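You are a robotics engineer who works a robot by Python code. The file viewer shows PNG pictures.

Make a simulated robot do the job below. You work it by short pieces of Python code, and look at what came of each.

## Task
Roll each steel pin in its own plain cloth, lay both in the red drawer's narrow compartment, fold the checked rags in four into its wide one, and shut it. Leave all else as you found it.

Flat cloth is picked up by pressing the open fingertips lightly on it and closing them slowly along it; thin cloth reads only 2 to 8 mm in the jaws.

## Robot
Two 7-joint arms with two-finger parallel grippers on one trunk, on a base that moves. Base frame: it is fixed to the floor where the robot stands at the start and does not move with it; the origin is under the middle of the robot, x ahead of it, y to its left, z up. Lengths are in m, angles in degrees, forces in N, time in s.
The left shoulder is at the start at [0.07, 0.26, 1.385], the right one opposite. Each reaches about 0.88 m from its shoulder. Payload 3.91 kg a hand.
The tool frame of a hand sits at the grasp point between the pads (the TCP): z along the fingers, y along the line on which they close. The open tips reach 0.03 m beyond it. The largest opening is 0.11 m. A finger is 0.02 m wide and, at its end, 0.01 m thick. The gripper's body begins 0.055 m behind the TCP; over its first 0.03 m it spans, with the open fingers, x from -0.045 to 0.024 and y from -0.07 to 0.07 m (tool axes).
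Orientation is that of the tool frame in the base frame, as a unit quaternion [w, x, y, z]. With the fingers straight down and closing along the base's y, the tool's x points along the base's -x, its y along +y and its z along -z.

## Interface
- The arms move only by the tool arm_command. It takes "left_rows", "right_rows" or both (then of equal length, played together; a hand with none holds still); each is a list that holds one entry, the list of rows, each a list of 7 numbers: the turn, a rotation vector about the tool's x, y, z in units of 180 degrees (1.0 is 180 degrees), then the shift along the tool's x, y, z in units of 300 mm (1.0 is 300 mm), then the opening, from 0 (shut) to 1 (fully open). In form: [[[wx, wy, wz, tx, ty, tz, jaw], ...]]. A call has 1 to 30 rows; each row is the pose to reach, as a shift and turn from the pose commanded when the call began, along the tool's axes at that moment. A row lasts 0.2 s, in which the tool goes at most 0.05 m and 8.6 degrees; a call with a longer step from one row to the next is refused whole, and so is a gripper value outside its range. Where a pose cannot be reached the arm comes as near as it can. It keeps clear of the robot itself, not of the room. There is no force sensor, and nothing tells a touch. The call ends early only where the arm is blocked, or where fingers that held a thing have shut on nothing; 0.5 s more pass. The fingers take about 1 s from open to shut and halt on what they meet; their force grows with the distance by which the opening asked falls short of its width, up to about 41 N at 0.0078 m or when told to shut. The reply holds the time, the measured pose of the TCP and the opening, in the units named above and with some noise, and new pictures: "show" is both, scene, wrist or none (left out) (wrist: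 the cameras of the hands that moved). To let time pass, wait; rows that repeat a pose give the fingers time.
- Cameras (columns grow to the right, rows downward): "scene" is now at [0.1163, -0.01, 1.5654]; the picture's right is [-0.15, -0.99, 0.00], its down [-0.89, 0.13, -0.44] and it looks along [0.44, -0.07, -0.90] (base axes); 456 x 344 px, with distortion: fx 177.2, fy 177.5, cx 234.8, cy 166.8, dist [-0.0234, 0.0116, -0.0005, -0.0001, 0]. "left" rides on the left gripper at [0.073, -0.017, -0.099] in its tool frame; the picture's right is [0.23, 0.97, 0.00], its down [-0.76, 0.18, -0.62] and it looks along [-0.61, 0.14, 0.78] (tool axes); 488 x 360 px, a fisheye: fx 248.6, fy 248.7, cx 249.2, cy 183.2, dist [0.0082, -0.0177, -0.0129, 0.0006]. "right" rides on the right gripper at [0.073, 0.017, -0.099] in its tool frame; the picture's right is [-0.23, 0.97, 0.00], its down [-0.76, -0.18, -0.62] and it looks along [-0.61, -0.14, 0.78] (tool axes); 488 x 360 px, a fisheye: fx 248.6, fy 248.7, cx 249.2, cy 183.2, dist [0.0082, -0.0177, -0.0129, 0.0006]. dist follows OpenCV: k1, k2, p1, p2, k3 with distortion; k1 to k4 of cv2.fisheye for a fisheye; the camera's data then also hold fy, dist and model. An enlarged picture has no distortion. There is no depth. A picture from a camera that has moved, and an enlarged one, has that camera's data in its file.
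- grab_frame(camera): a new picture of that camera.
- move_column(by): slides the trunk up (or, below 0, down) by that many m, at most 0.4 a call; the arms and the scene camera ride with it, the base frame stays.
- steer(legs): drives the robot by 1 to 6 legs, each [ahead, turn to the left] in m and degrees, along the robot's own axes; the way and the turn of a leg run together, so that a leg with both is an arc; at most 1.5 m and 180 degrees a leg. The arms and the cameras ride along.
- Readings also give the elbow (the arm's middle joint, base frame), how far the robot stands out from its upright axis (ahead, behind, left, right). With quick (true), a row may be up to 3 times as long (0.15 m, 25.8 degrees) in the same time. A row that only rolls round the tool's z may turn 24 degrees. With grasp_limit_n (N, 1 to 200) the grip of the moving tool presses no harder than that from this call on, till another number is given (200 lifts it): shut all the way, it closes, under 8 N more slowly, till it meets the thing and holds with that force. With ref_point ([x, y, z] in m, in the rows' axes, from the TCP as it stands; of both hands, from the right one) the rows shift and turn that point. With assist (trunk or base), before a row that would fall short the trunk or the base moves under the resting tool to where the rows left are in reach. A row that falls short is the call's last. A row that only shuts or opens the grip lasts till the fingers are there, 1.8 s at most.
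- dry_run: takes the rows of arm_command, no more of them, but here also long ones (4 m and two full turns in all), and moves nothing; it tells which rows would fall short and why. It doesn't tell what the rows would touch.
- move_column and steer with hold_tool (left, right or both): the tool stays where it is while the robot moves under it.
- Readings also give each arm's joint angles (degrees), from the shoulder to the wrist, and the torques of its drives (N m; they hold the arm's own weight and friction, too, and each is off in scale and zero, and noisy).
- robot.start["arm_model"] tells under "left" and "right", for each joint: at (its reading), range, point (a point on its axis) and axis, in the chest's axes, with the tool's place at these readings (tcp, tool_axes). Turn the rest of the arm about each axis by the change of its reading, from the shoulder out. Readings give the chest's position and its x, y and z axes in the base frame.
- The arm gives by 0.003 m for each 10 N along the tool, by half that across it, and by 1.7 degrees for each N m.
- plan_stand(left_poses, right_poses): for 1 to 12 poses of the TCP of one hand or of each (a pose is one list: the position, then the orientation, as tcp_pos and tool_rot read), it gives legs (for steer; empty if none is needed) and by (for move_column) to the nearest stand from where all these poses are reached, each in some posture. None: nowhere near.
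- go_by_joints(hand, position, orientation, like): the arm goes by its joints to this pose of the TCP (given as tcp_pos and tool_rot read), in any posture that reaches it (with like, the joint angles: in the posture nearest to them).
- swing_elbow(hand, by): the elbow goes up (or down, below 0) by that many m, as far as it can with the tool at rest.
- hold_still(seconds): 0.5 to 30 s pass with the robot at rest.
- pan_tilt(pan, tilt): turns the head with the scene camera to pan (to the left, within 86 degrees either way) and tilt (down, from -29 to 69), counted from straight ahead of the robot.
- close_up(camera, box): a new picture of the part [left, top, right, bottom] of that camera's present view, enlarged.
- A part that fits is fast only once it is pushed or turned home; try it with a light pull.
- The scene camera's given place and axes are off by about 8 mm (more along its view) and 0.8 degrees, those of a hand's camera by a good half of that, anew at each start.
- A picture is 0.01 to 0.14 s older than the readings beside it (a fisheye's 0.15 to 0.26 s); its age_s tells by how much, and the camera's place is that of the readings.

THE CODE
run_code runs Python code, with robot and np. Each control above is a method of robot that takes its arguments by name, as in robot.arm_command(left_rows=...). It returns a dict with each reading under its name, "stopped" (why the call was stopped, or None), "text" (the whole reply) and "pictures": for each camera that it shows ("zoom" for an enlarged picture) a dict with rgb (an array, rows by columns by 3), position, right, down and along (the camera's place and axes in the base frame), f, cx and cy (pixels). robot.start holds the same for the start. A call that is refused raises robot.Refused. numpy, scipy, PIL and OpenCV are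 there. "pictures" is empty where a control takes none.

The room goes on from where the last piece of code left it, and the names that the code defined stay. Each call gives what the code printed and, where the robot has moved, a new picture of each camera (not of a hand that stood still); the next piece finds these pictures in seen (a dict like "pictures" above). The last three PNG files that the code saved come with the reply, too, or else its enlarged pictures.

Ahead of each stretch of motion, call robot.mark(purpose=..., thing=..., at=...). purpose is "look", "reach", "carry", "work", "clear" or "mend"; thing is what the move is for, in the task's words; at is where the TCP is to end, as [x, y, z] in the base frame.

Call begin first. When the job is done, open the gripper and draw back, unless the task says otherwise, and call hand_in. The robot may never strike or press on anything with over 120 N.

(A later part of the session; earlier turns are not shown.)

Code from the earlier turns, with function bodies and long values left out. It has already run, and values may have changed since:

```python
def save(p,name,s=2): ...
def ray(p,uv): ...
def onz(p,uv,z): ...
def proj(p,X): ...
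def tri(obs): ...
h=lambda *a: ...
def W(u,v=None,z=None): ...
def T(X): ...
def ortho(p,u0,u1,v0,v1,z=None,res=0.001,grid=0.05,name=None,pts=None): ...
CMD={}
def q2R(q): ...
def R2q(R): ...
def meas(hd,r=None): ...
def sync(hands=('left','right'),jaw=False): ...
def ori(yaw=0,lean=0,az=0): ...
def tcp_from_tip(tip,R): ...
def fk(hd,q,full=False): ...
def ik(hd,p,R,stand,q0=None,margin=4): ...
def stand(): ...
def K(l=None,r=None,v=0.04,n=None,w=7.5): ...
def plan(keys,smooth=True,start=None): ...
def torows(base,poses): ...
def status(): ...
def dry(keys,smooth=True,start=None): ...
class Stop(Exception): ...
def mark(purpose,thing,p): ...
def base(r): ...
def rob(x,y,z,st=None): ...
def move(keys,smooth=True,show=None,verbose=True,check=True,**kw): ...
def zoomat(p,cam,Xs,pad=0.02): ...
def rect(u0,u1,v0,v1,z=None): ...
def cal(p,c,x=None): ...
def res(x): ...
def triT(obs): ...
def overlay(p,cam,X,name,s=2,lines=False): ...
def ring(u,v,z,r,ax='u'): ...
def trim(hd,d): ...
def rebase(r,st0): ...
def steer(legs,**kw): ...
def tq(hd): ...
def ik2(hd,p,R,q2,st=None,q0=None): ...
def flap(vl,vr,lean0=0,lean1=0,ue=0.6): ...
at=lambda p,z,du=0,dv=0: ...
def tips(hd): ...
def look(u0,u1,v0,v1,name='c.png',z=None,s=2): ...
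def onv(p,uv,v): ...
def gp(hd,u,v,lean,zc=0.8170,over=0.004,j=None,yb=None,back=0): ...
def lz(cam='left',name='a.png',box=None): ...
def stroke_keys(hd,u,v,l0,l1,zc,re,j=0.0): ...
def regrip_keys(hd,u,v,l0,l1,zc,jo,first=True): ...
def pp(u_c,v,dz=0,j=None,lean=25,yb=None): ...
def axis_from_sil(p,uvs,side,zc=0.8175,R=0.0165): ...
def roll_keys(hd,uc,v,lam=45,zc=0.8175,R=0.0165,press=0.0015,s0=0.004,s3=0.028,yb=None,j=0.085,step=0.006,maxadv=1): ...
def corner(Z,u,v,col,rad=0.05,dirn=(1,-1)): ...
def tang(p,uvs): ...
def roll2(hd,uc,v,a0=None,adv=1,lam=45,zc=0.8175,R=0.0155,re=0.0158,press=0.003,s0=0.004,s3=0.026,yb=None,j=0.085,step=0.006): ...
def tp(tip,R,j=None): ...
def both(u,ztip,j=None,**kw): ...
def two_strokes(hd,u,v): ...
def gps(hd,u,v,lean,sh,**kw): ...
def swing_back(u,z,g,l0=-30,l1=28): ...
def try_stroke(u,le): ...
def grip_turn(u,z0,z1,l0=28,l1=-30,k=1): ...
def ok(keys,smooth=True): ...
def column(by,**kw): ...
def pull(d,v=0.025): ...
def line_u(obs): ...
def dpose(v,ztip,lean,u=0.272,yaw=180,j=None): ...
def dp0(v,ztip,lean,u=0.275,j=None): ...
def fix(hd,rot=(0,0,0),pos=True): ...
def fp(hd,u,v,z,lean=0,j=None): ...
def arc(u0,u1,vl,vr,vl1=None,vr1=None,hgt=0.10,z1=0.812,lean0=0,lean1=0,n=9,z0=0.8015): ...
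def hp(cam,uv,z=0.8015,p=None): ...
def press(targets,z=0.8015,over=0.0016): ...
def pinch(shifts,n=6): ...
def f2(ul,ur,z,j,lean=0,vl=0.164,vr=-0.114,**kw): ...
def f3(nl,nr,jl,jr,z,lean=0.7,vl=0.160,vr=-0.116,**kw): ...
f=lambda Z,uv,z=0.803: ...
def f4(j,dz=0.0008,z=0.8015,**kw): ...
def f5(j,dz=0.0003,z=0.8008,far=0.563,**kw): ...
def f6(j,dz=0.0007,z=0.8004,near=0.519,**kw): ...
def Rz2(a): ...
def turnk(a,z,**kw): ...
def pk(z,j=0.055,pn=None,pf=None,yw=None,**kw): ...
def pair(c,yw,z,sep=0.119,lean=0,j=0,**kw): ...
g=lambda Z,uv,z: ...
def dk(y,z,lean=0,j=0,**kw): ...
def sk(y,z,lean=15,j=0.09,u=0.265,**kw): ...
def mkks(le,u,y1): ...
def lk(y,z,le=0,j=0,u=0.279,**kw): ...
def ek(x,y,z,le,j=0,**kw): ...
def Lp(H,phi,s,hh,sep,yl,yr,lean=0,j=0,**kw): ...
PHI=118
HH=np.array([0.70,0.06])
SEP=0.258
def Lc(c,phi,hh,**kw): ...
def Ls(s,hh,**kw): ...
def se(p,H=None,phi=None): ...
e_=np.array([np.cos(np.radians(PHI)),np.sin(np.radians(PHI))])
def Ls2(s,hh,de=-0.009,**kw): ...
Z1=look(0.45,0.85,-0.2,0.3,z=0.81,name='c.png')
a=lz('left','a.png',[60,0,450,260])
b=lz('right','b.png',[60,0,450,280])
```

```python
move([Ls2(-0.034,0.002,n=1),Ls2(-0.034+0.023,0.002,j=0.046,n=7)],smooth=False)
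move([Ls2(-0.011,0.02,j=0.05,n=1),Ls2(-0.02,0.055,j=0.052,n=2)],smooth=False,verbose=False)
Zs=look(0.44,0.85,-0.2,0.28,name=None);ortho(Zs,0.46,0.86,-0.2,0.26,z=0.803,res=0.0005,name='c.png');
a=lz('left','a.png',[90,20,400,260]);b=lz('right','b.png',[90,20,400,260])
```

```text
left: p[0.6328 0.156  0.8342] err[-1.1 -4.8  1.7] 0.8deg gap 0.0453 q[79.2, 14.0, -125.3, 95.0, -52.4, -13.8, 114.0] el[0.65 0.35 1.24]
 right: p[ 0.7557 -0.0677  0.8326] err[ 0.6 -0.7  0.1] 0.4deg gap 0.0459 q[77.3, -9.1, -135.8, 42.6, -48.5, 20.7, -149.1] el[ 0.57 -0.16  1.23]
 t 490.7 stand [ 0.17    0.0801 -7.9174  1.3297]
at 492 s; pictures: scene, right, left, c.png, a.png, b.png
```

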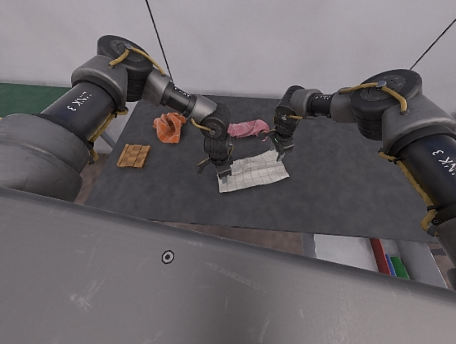

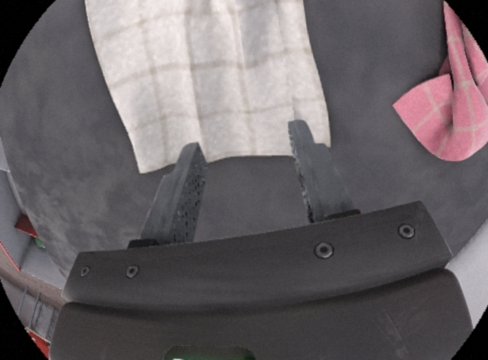

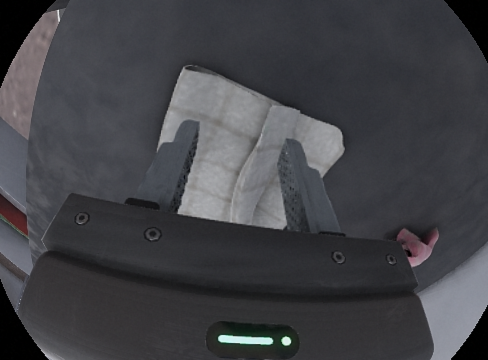

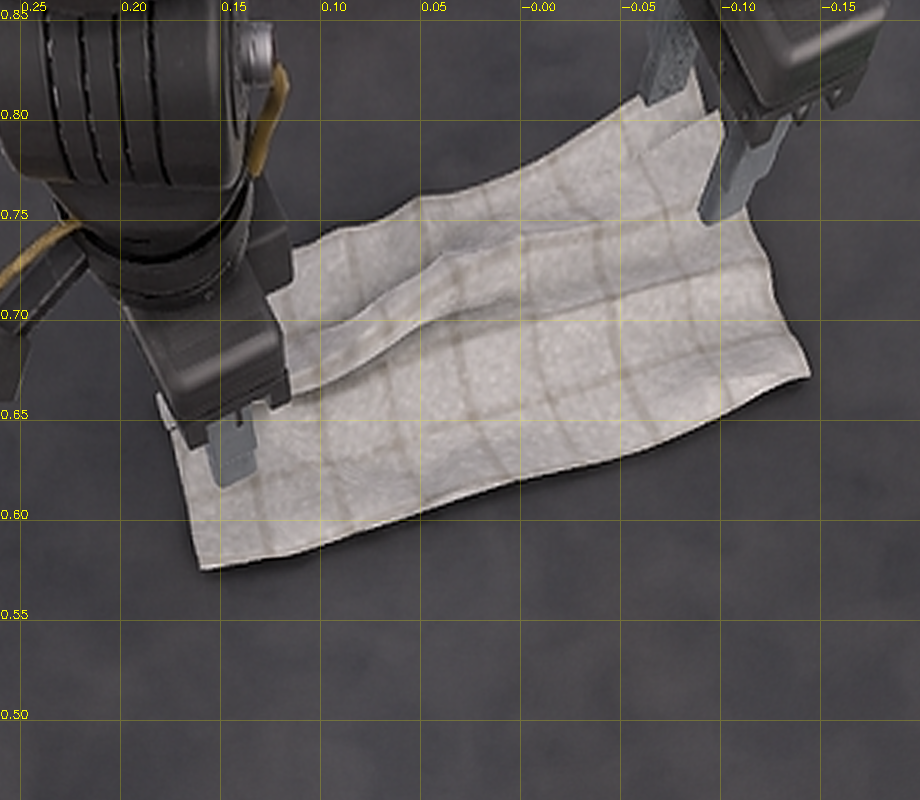

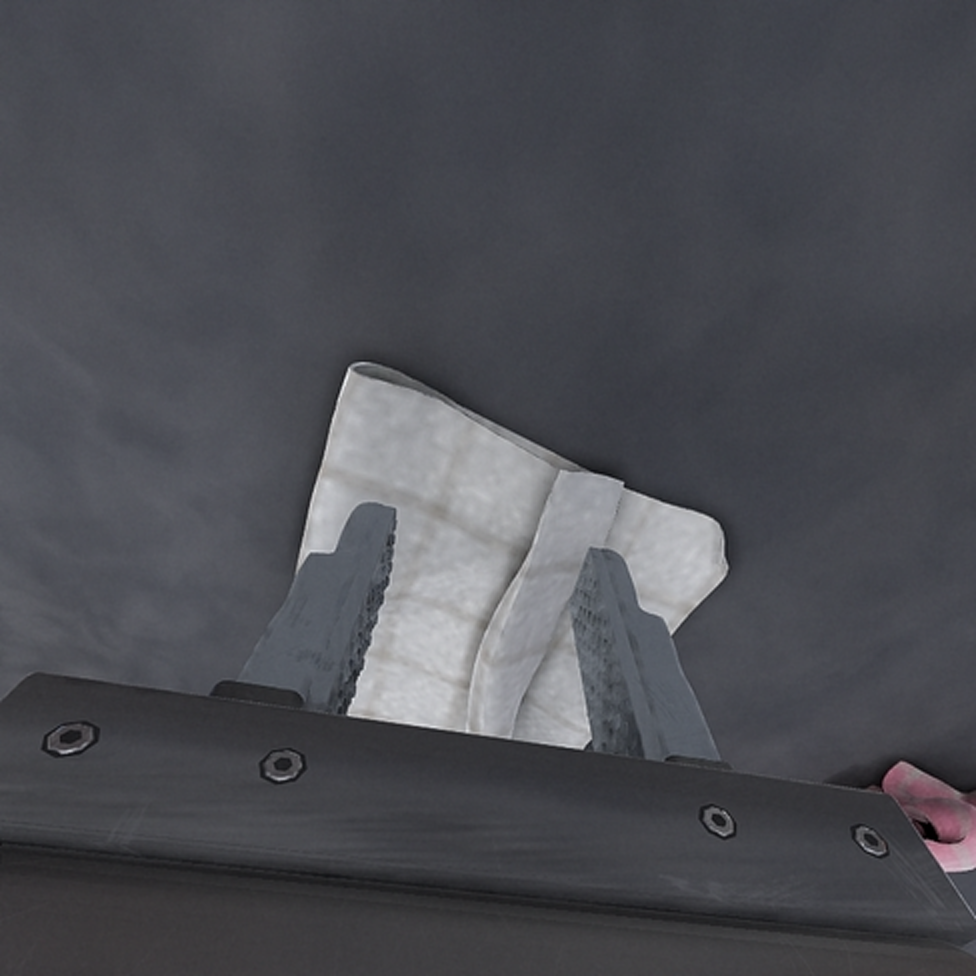

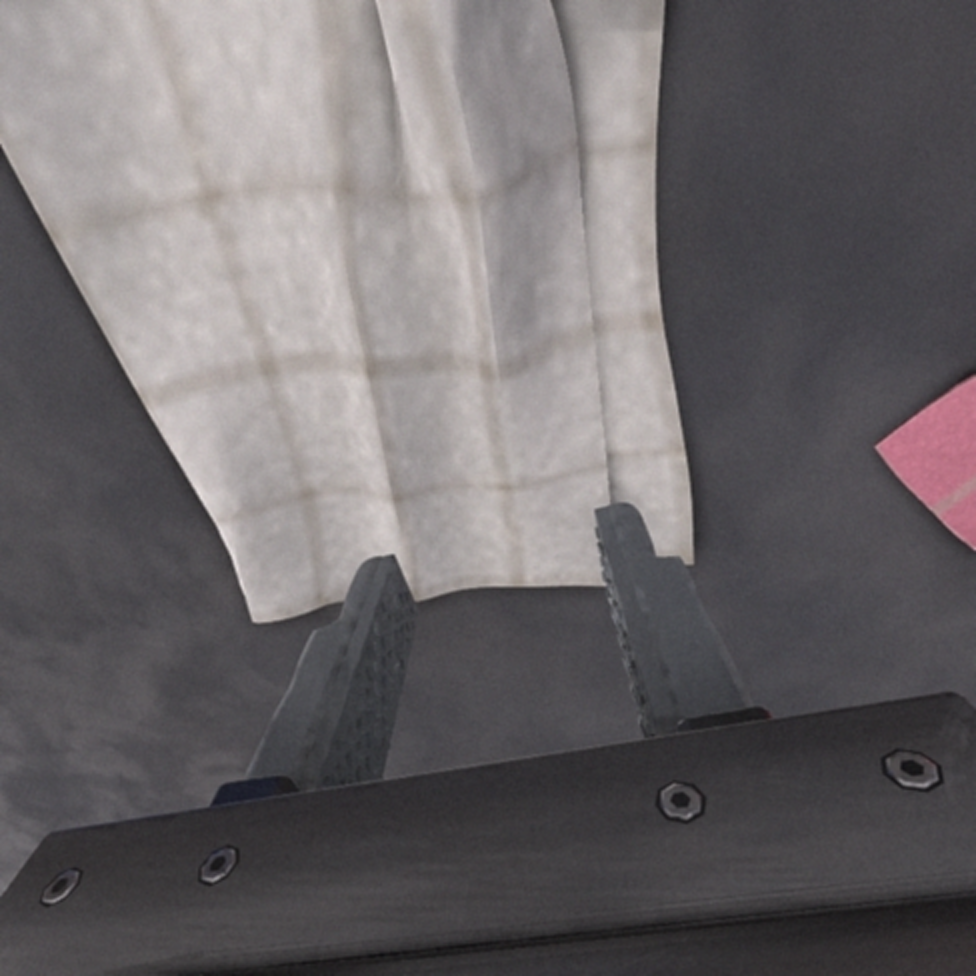

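```python
PHI=107.8;HH=np.array([0.622,0.008])   # middle of the crease
def Sk(s,z,j=0.075,**kw): return Lp(HH+0.004*np.array([-0.3,0.95]),PHI,s,z-0.8005,0.175,-270,90,j=j,**kw)
mark('work','white checked rag',(0.79,-0.03,0.836))
ks=[K(l=tp((0.615,0.135,0.855),ori(-110),0.065),r=tp((0.70,-0.085,0.855),ori(250),0.065),w=8.3),Sk(0.028,0.83,w=8.3),Sk(0.032,0.8075,v=0.012),Sk(0.05,0.8062,n=2),Sk(0.135,0.8062,v=0.014)]
dry(ks)
move(ks)
a=lz('left','a.png',[90,0,400,240]);b=lz('right','b.png',[90,0,400,240])
Zs=look(0.44,0.85,-0.2,0.28,name=None);ortho(Zs,0.46,0.86,-0.2,0.26,z=0.803,res=0.0005,name='c.png');
```

```text
dry 24 : every row is in reach
 left: p[0.7234 0.133  0.8353] err[ 0.8 -3.4 -0.9] 0.5deg gap 0.0738 q[79.1, 8.0, -123.8, 71.5, -53.1, 0.5, 3.0] el[0.64 0.3  1.24]
 right: p[ 0.7745 -0.0296  0.8356] err[-1.6  0.7 -0.6] 0.4deg gap 0.0738 q[70.3, -21.0, -146.2, 17.1, -50.3, 36.4, -54.4] el[ 0.54 -0.08  1.19]
 t 497.9 stand [ 0.171   0.0806 -7.9229  1.3298]
at 498 s; pictures: scene, right, left, a.png, b.png, c.png
```

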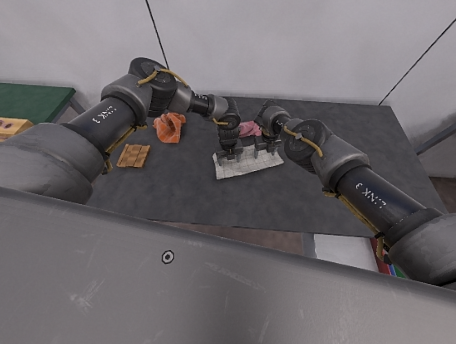

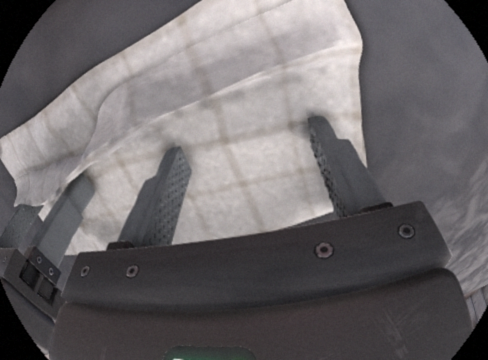

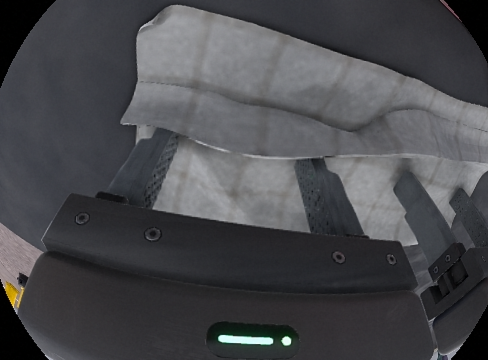

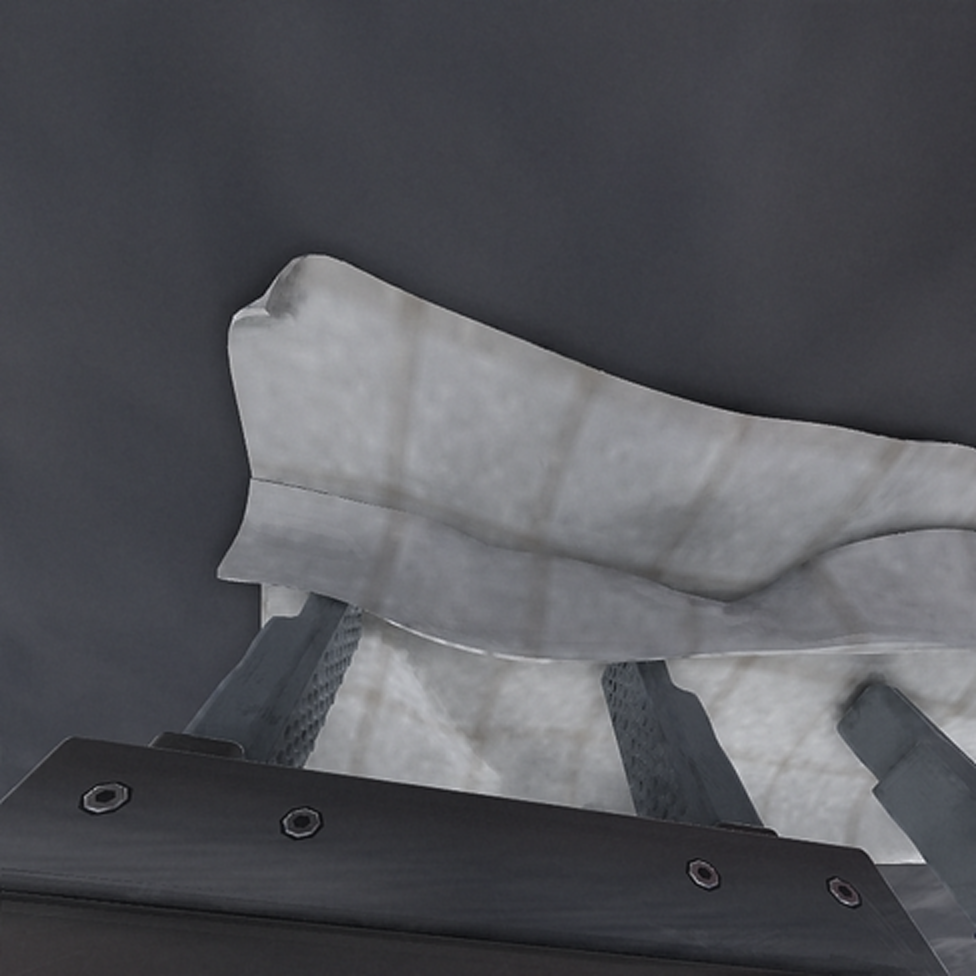

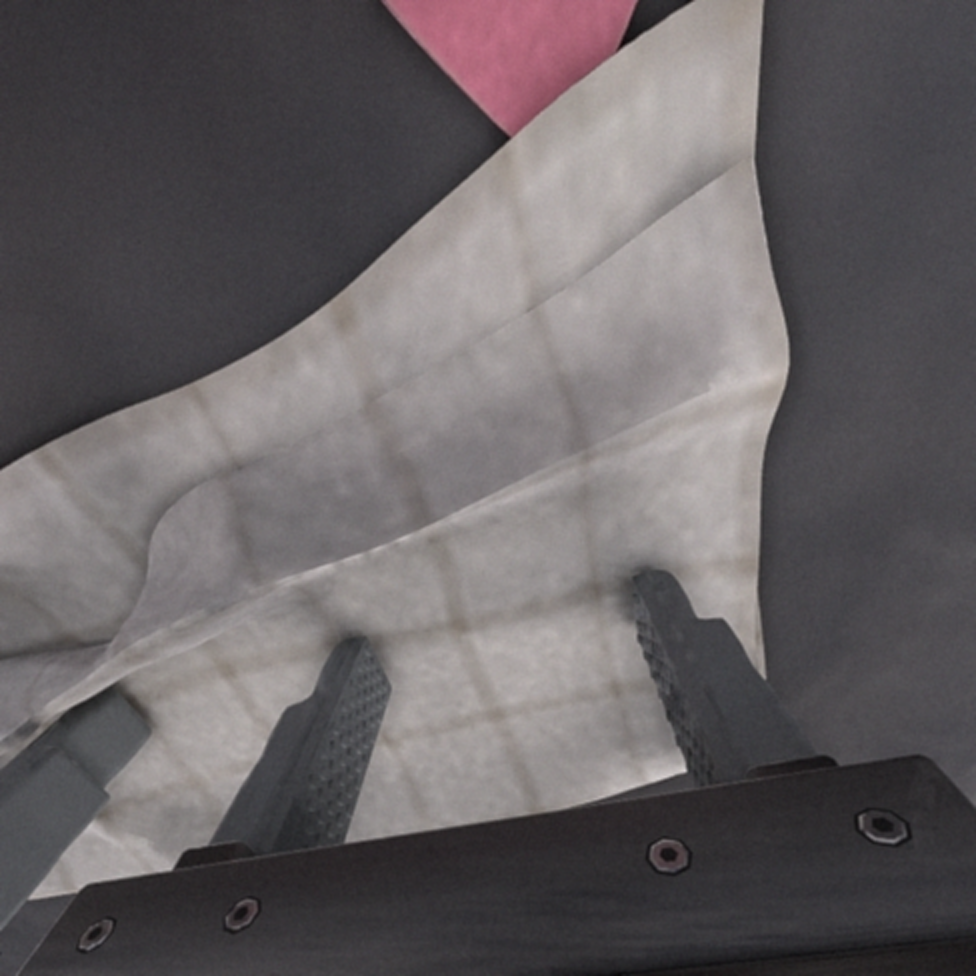

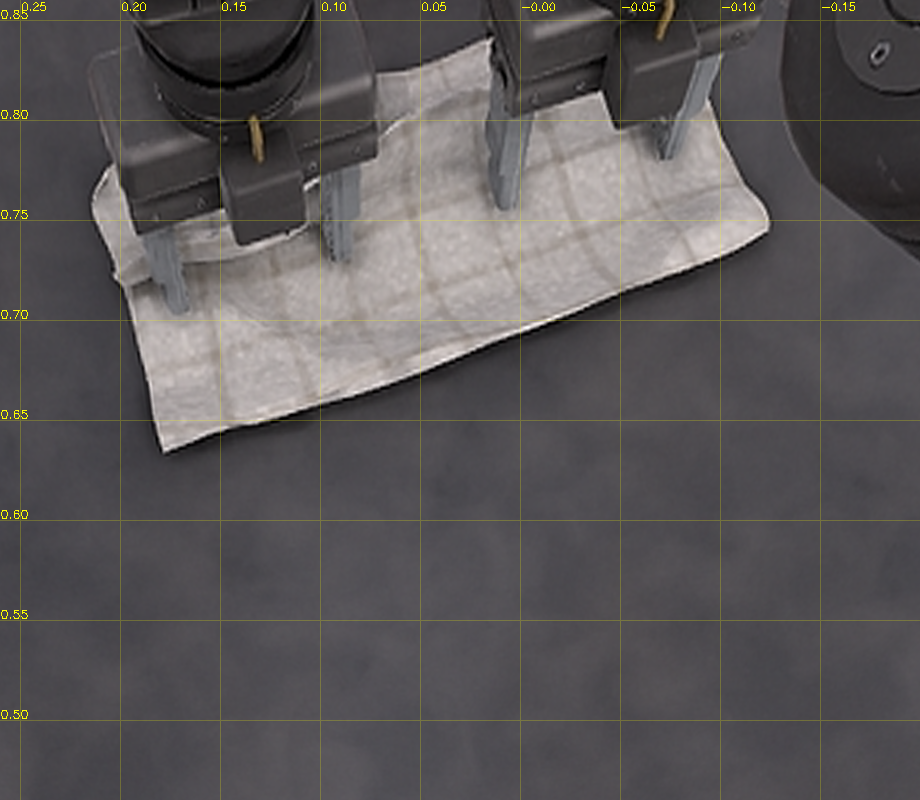

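```python
mark('mend','white checked rag',(0.66,-0.05,0.833))
c0=(CMD['left'][0][:2]+CMD['right'][0][:2])/2;c1=np.array([0.62,0.03])
def Dk(t,z,**kw): return Lp(c0+(c1-c0)*t,107.8+(119-107.8)*t,0,z-0.8005,0.175,-270,90,j=0.075,**kw)
move([Dk(0,0.802,n=1),Dk(0.1,0.8018,n=1),Dk(0.9,0.8018,n=4),Dk(1,0.8018,n=1),Dk(1,0.83,n=2)],smooth=False)
Zs=look(0.44,0.85,-0.2,0.28,name=None);ortho(Zs,0.44,0.84,-0.2,0.26,z=0.803,res=0.0005,name='c.png');
a=lz('left','a.png',[90,0,400,240]);b=lz('right','b.png',[90,0,400,240])
```

```text
DRY 9 right hand would fall short: row 1 (row 1: joint 3 at its end (1 is at the shoulder); short by 0.005 m and 0.0 degrees; another posture of the arm reaches the last pose; with assist the robot looks for a place from which the rows are in reach)
Traceback (most recent call last):
  File "code160", line 5, in <module>
    move([Dk(0,0.802,n=1),Dk(0.1,0.8018,n=1),Dk(0.9,0.8018,n=4),Dk(1,0.8018,n=1),Dk(1,0.83,n=2)],smooth=False)
    ~~~~^^^^^^^^^^^^^^^^^^^^^^^^^^^^^^^^^^^^^^^^^^^^^^^^^^^^^^^^^^^^^^^^^^^^^^^^^^^^^^^^^^^^^^^^^^^^^^^^^^^^^^
  File "code11", line 10, in move
    print('DRY',n,d['text'][:900]);raise Stop('dry')
                                   ^^^^^^^^^^^^^^^^^
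Stop: dry
at 498 s; pictures: scene
```

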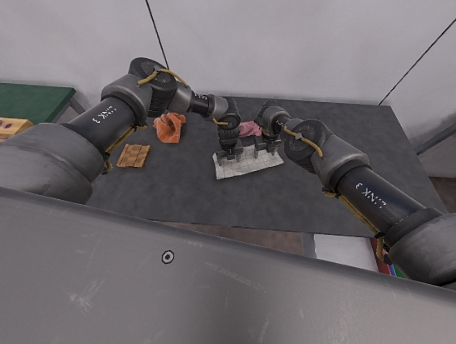

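```python
move([Dk(0.08,0.8022,n=2),Dk(0.2,0.8018,n=1),Dk(0.9,0.8018,n=4),Dk(1,0.8018,n=1),Dk(1,0.83,n=2)],smooth=False)
Zs=look(0.44,0.85,-0.2,0.28,name=None);ortho(Zs,0.44,0.84,-0.2,0.26,z=0.803,res=0.0005,name='c.png');
a=lz('left','a.png',[90,0,400,240]);b=lz('right','b.png',[90,0,400,240])
```

```text
left: p[0.578  0.1024 0.8597] err[ 0.4 -4.1 -0.3] 0.5deg gap 0.0738 q[77.3, 8.0, -117.8, 101.6, -62.7, -17.9, 39.4] el[0.64 0.3  1.23]
 right: p[ 0.6637 -0.0467  0.8587] err[ 1.2 -0.2 -1.3] 0.3deg gap 0.0738 q[80.1, 2.0, -120.0, 76.9, -58.2, -3.0, -50.2] el[ 0.57 -0.22  1.25]
 t 500.4 stand [ 0.1712  0.0801 -7.9229  1.3299]
at 500 s; pictures: scene, right, left, c.png, a.png, b.png
```

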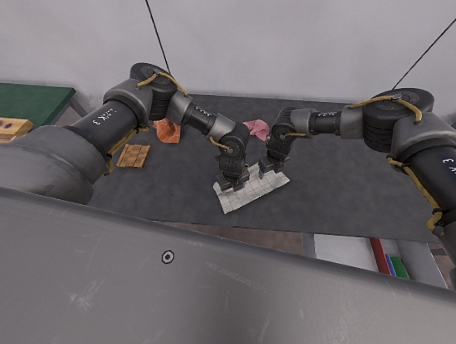

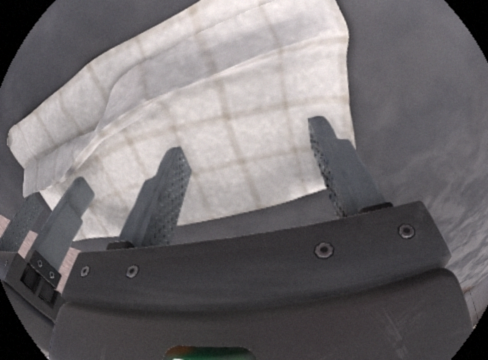

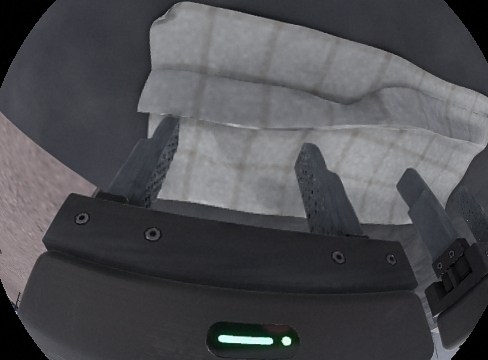

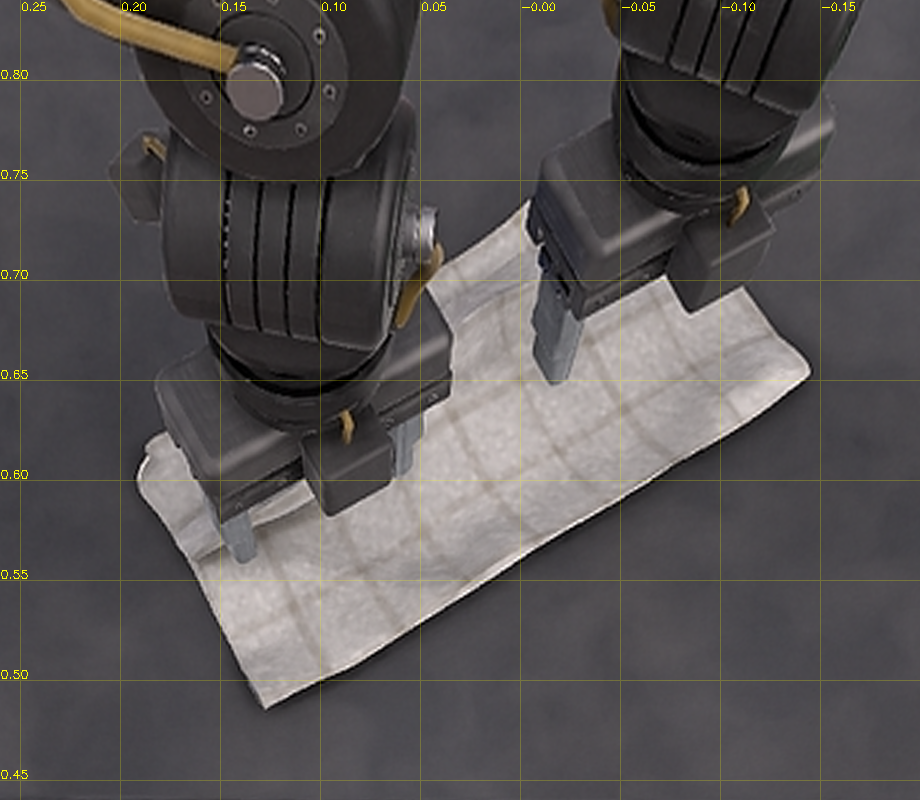

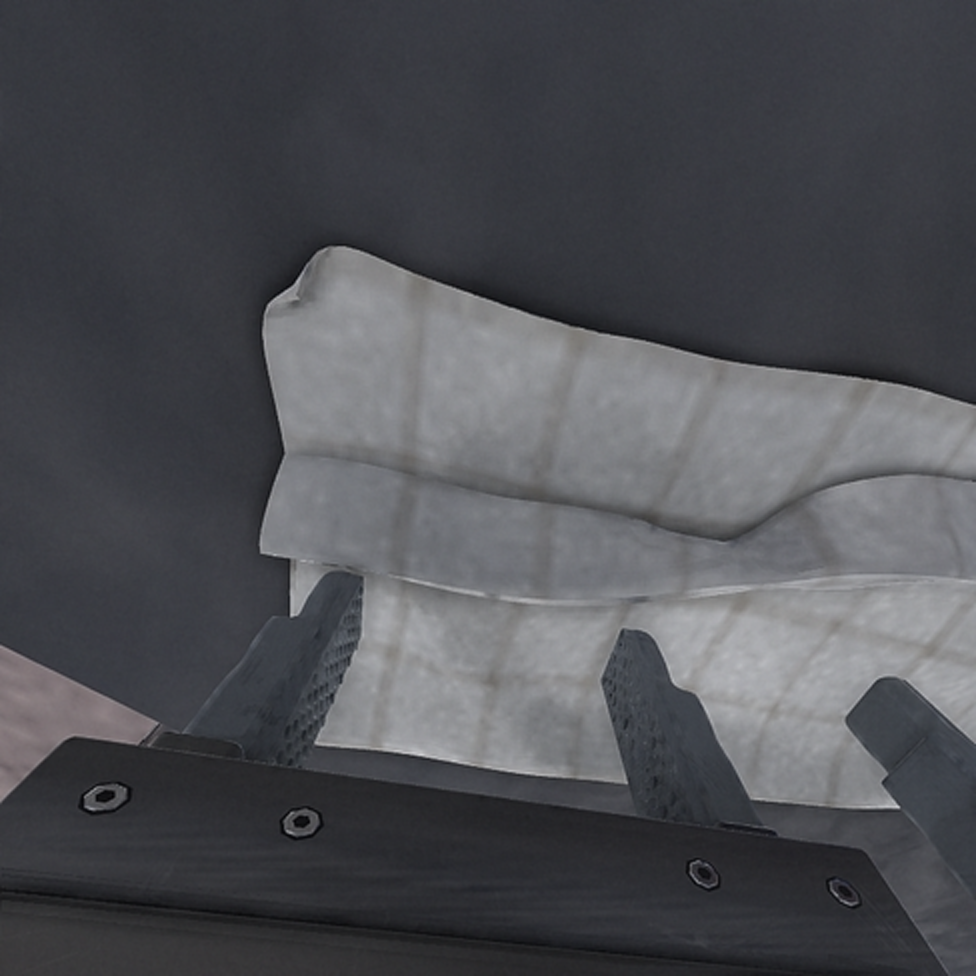

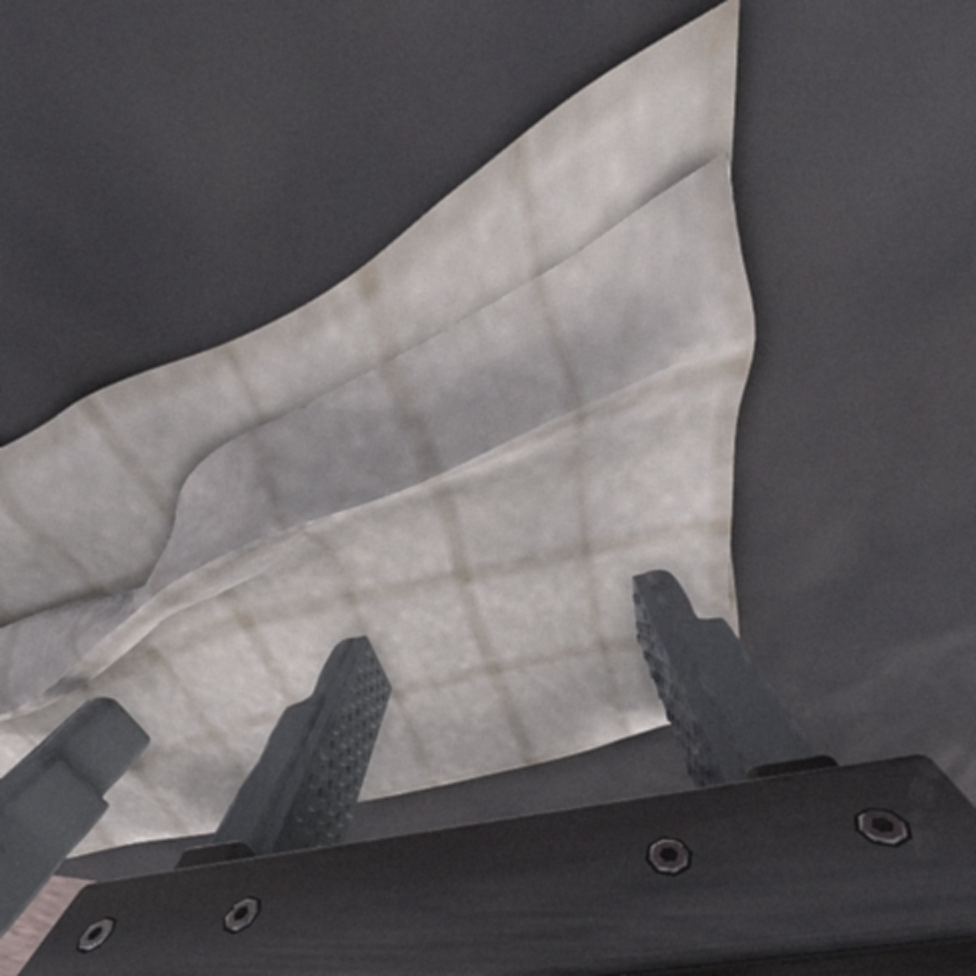

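```python
cA=np.array([0.486,0.127]);cB=np.array([0.655,-0.145]);HH=(cA+cB)/2;PHI=float(np.degrees(np.arctan2((cA-cB)[1],(cA-cB)[0])));print(HH,PHI)
for nm,Z,uv,z in [('bot',a,(340,247),.802),('bot',a,(575,327),.802),('bot',a,(870,380),.802),('botedge',a,(265,320),.802),('top',a,(286,453),.803),('top',a,(410,470),.803),('top',a,(550,503),.803),('top',a,(728,542),.803),('top',a,(900,475),.803),('apex',a,(262,552),.82),('apex',a,(540,603),.82),
   ('bot',b,(738,0),.802),('bot',b,(520,140),.802),('bot',b,(370,265),.802),('top',b,(727,152),.803),('top',b,(537,275),.803),('top',b,(385,360),.803),('top',b,(250,430),.803),('apex',b,(752,350),.812),('apex',b,(440,475),.815),('edge',b,(735,560),.803)]:
    print(nm,se(g(Z,uv,z)))
```

```text
[ 0.5705 -0.009 ] 121.85365690399077
bot [0.145 0.141]
bot [0.14  0.084]
bot [0.143 0.003]
botedge [0.128 0.159]
top [0.098 0.157]
top [0.1   0.122]
top [0.098 0.081]
top [0.095 0.022]
top [ 0.123 -0.02 ]
apex [0.075 0.16 ]
apex [0.073 0.079]
bot [ 0.159 -0.156]
bot [ 0.154 -0.112]
bot [ 0.145 -0.074]
top [ 0.14  -0.153]
top [ 0.134 -0.11 ]
top [ 0.128 -0.069]
top [ 0.125 -0.028]
apex [ 0.106 -0.154]
apex [ 0.101 -0.075]
edge [ 0.049 -0.153]
at 500 s; pictures: none, as the robot has not moved
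```

```python
def P2(s,e,H=None,phi=None):
    H=HH if H is None else H;phi=PHI if phi is None else phi
    ee=np.array([np.cos(np.radians(phi)),np.sin(np.radians(phi))]);return np.array(H)+s*np.array([ee[1],-ee[0]])+e*ee
def tilt(hd,az):
    """measured lean of the fingers towards azimuth az, degrees"""
    z=meas(hd)[1].apply([0,0,1]);return float(np.degrees(np.arcsin(z[0]*np.cos(np.radians(az))+z[1]*np.sin(np.radians(az)))))
OFFL=np.array([0,0.004])
def Ok(jl,jr,z,ll,lr,sl=0.05,sr=0.06,**kw):
    return K(l=tp((*(P2(sl+jl/2,0.125)+OFFL),z),ori(PHI-180,ll,PHI-90),jl),r=tp((*P2(sr+jr/2,0.0),z),ori(PHI,lr,PHI-90),jr),**kw)
ks=[K(l=tp((*P2(0.06,0.125),0.842),ori(PHI-225),0.055),r=tp((*P2(0.07,-0.05),0.842),ori(PHI+45),0.055),w=8.3),Ok(0.038,0.038,0.832,0.4,0.4,w=8.3),Ok(0.038,0.038,0.809,0.4,0.4,v=0.012)]
move(ks)
print(tilt('left',PHI-90),tilt('right',PHI-90))
a=lz('left','a.png',[130,20,370,230]);b=lz('right','b.png',[130,20,370,230])
```

```text
left: p[0.5639 0.1331 0.8382] err[ 1.  -4.4 -0.8] 0.5deg gap 0.0378 q[71.3, 13.3, -114.2, 104.0, -66.0, -24.7, 129.3] el[0.63 0.34 1.2 ]
 right: p[0.639  0.0332 0.8378] err[ 1.5  0.6 -1.2] 0.2deg gap 0.0378 q[68.8, -5.2, -104.9, 68.1, -69.8, -15.0, 33.6] el[ 0.56 -0.17  1.19]
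 t 503.7 stand [ 0.1713  0.0804 -7.9174  1.3292]
0.09836309770148814 0.43952691405739996
at 504 s; pictures: scene, right, left, a.png, b.png
```

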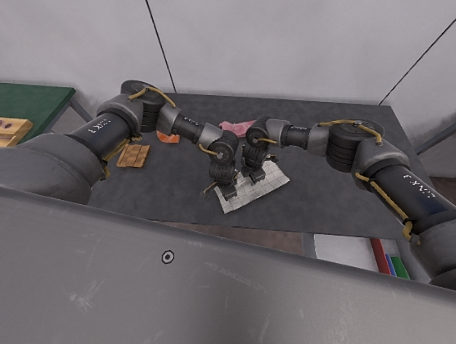

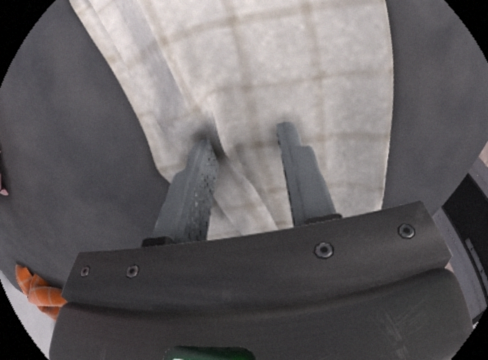

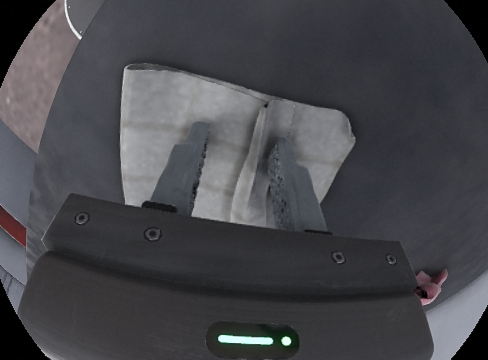

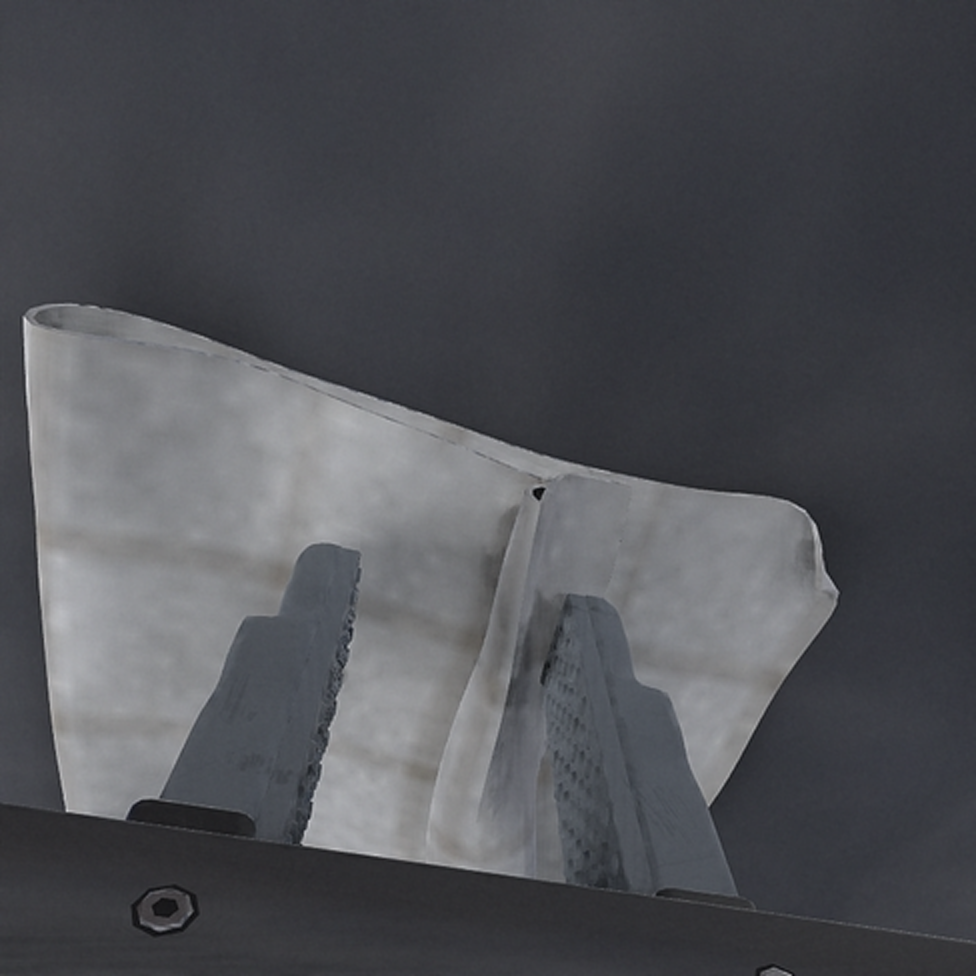

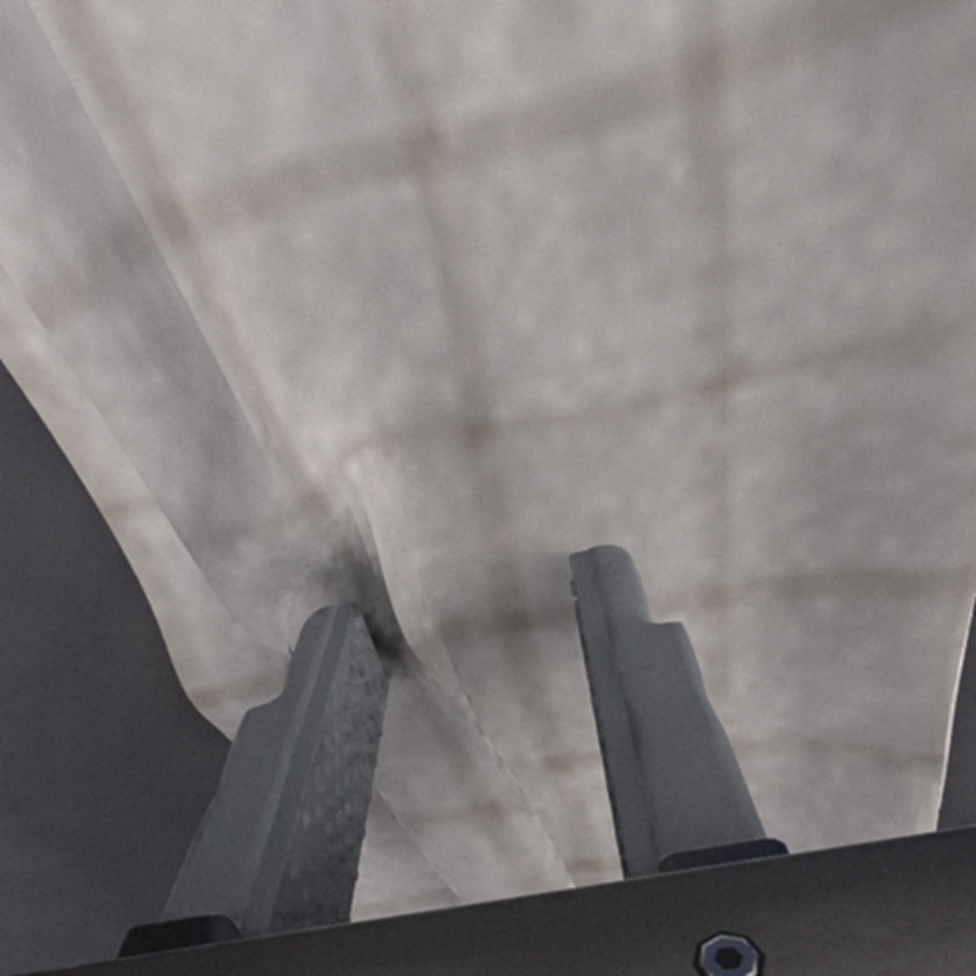

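```python
kw=dict(sl=0.052,sr=0.063)
move([Ok(0.038,0.038,0.803,1.0,0.6,n=1,**kw),Ok(0.038,0.038,0.8,1.0,0.6,n=2,**kw),Ok(0.06,0.055,0.8,0.8,0.45,n=3,**kw)],smooth=False)
print(tilt('left',PHI-90),tilt('right',PHI-90))
a=lz('left','a.png',[100,20,400,230]);b=lz('right','b.png',[100,20,400,230])
```

```text
left: p[0.5726 0.1386 0.8327] err[-1.2 -5.6  2.7] 0.6deg gap 0.0595 q[70.9, 14.3, -114.2, 102.0, -65.0, -24.3, 126.4] el[0.63 0.35 1.2 ]
 right: p[0.6466 0.0386 0.8326] err[-0.6 -0.1  2.6] 0.5deg gap 0.0546 q[68.4, -6.7, -105.3, 63.8, -68.4, -13.7, 30.9] el[ 0.55 -0.16  1.18]
 t 505.5 stand [ 0.1692  0.0801 -7.9229  1.3291]
0.3178955908196903 0.7040388328970998
at 506 s; pictures: scene, right, left, a.png, b.png
```

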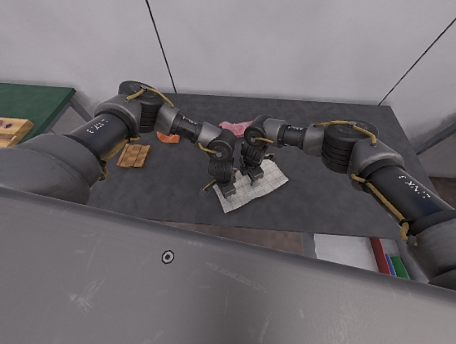

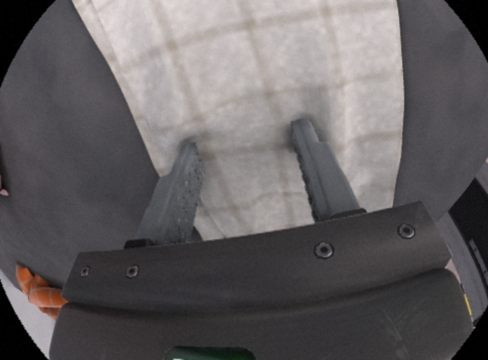

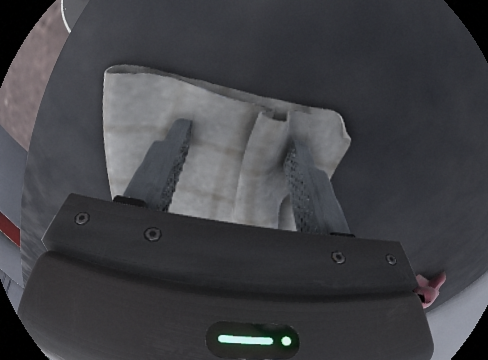

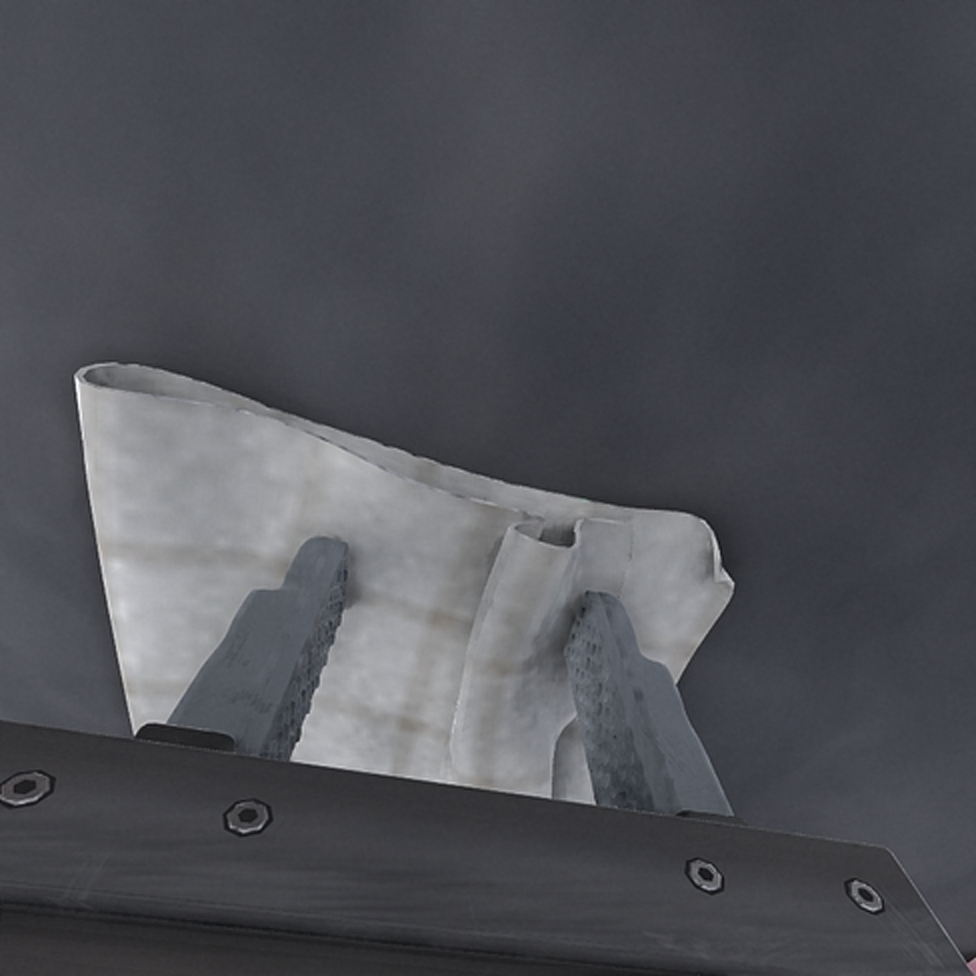

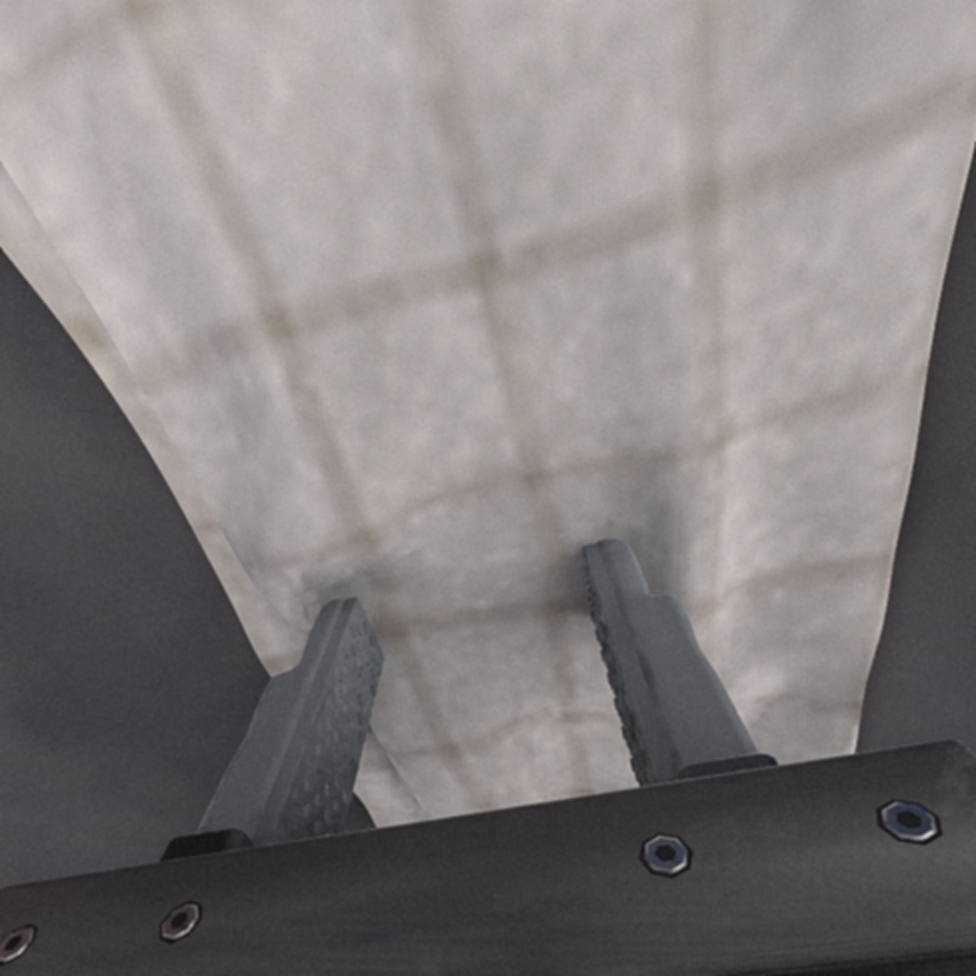

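```python
move([K(l=Ok(0.084,0.055,0.8,0.7,0.45,**kw)['left'],n=4)],smooth=False,verbose=False)
a=lz('left','a.png',[100,20,400,230])
move([Ok(0.084,0.055,0.83,0.7,0.45,n=2,**kw)],smooth=False)
a=lz('left','b.png',[100,20,400,230])
Zs=look(0.44,0.85,-0.2,0.28,name=None);ortho(Zs,0.44,0.84,-0.2,0.26,z=0.803,res=0.0005,name='c.png');
```

```text
left: p[0.5857 0.1471 0.8589] err[ 1.6 -3.5 -1.1] 0.7deg gap 0.084 q[73.9, 16.4, -112.4, 105.2, -67.5, -22.2, 127.6] el[0.64 0.36 1.22]
 right: p[0.6486 0.0386 0.8591] err[ 1.4 -0.  -0.9] 0.3deg gap 0.0552 q[70.8, -5.7, -103.1, 68.2, -72.0, -13.7, 34.1] el[ 0.56 -0.17  1.2 ]
 t 508.1 stand [ 0.1722  0.0806 -7.9157  1.3291]
at 508 s; pictures: scene, right, left, a.png, b.png, c.png
```

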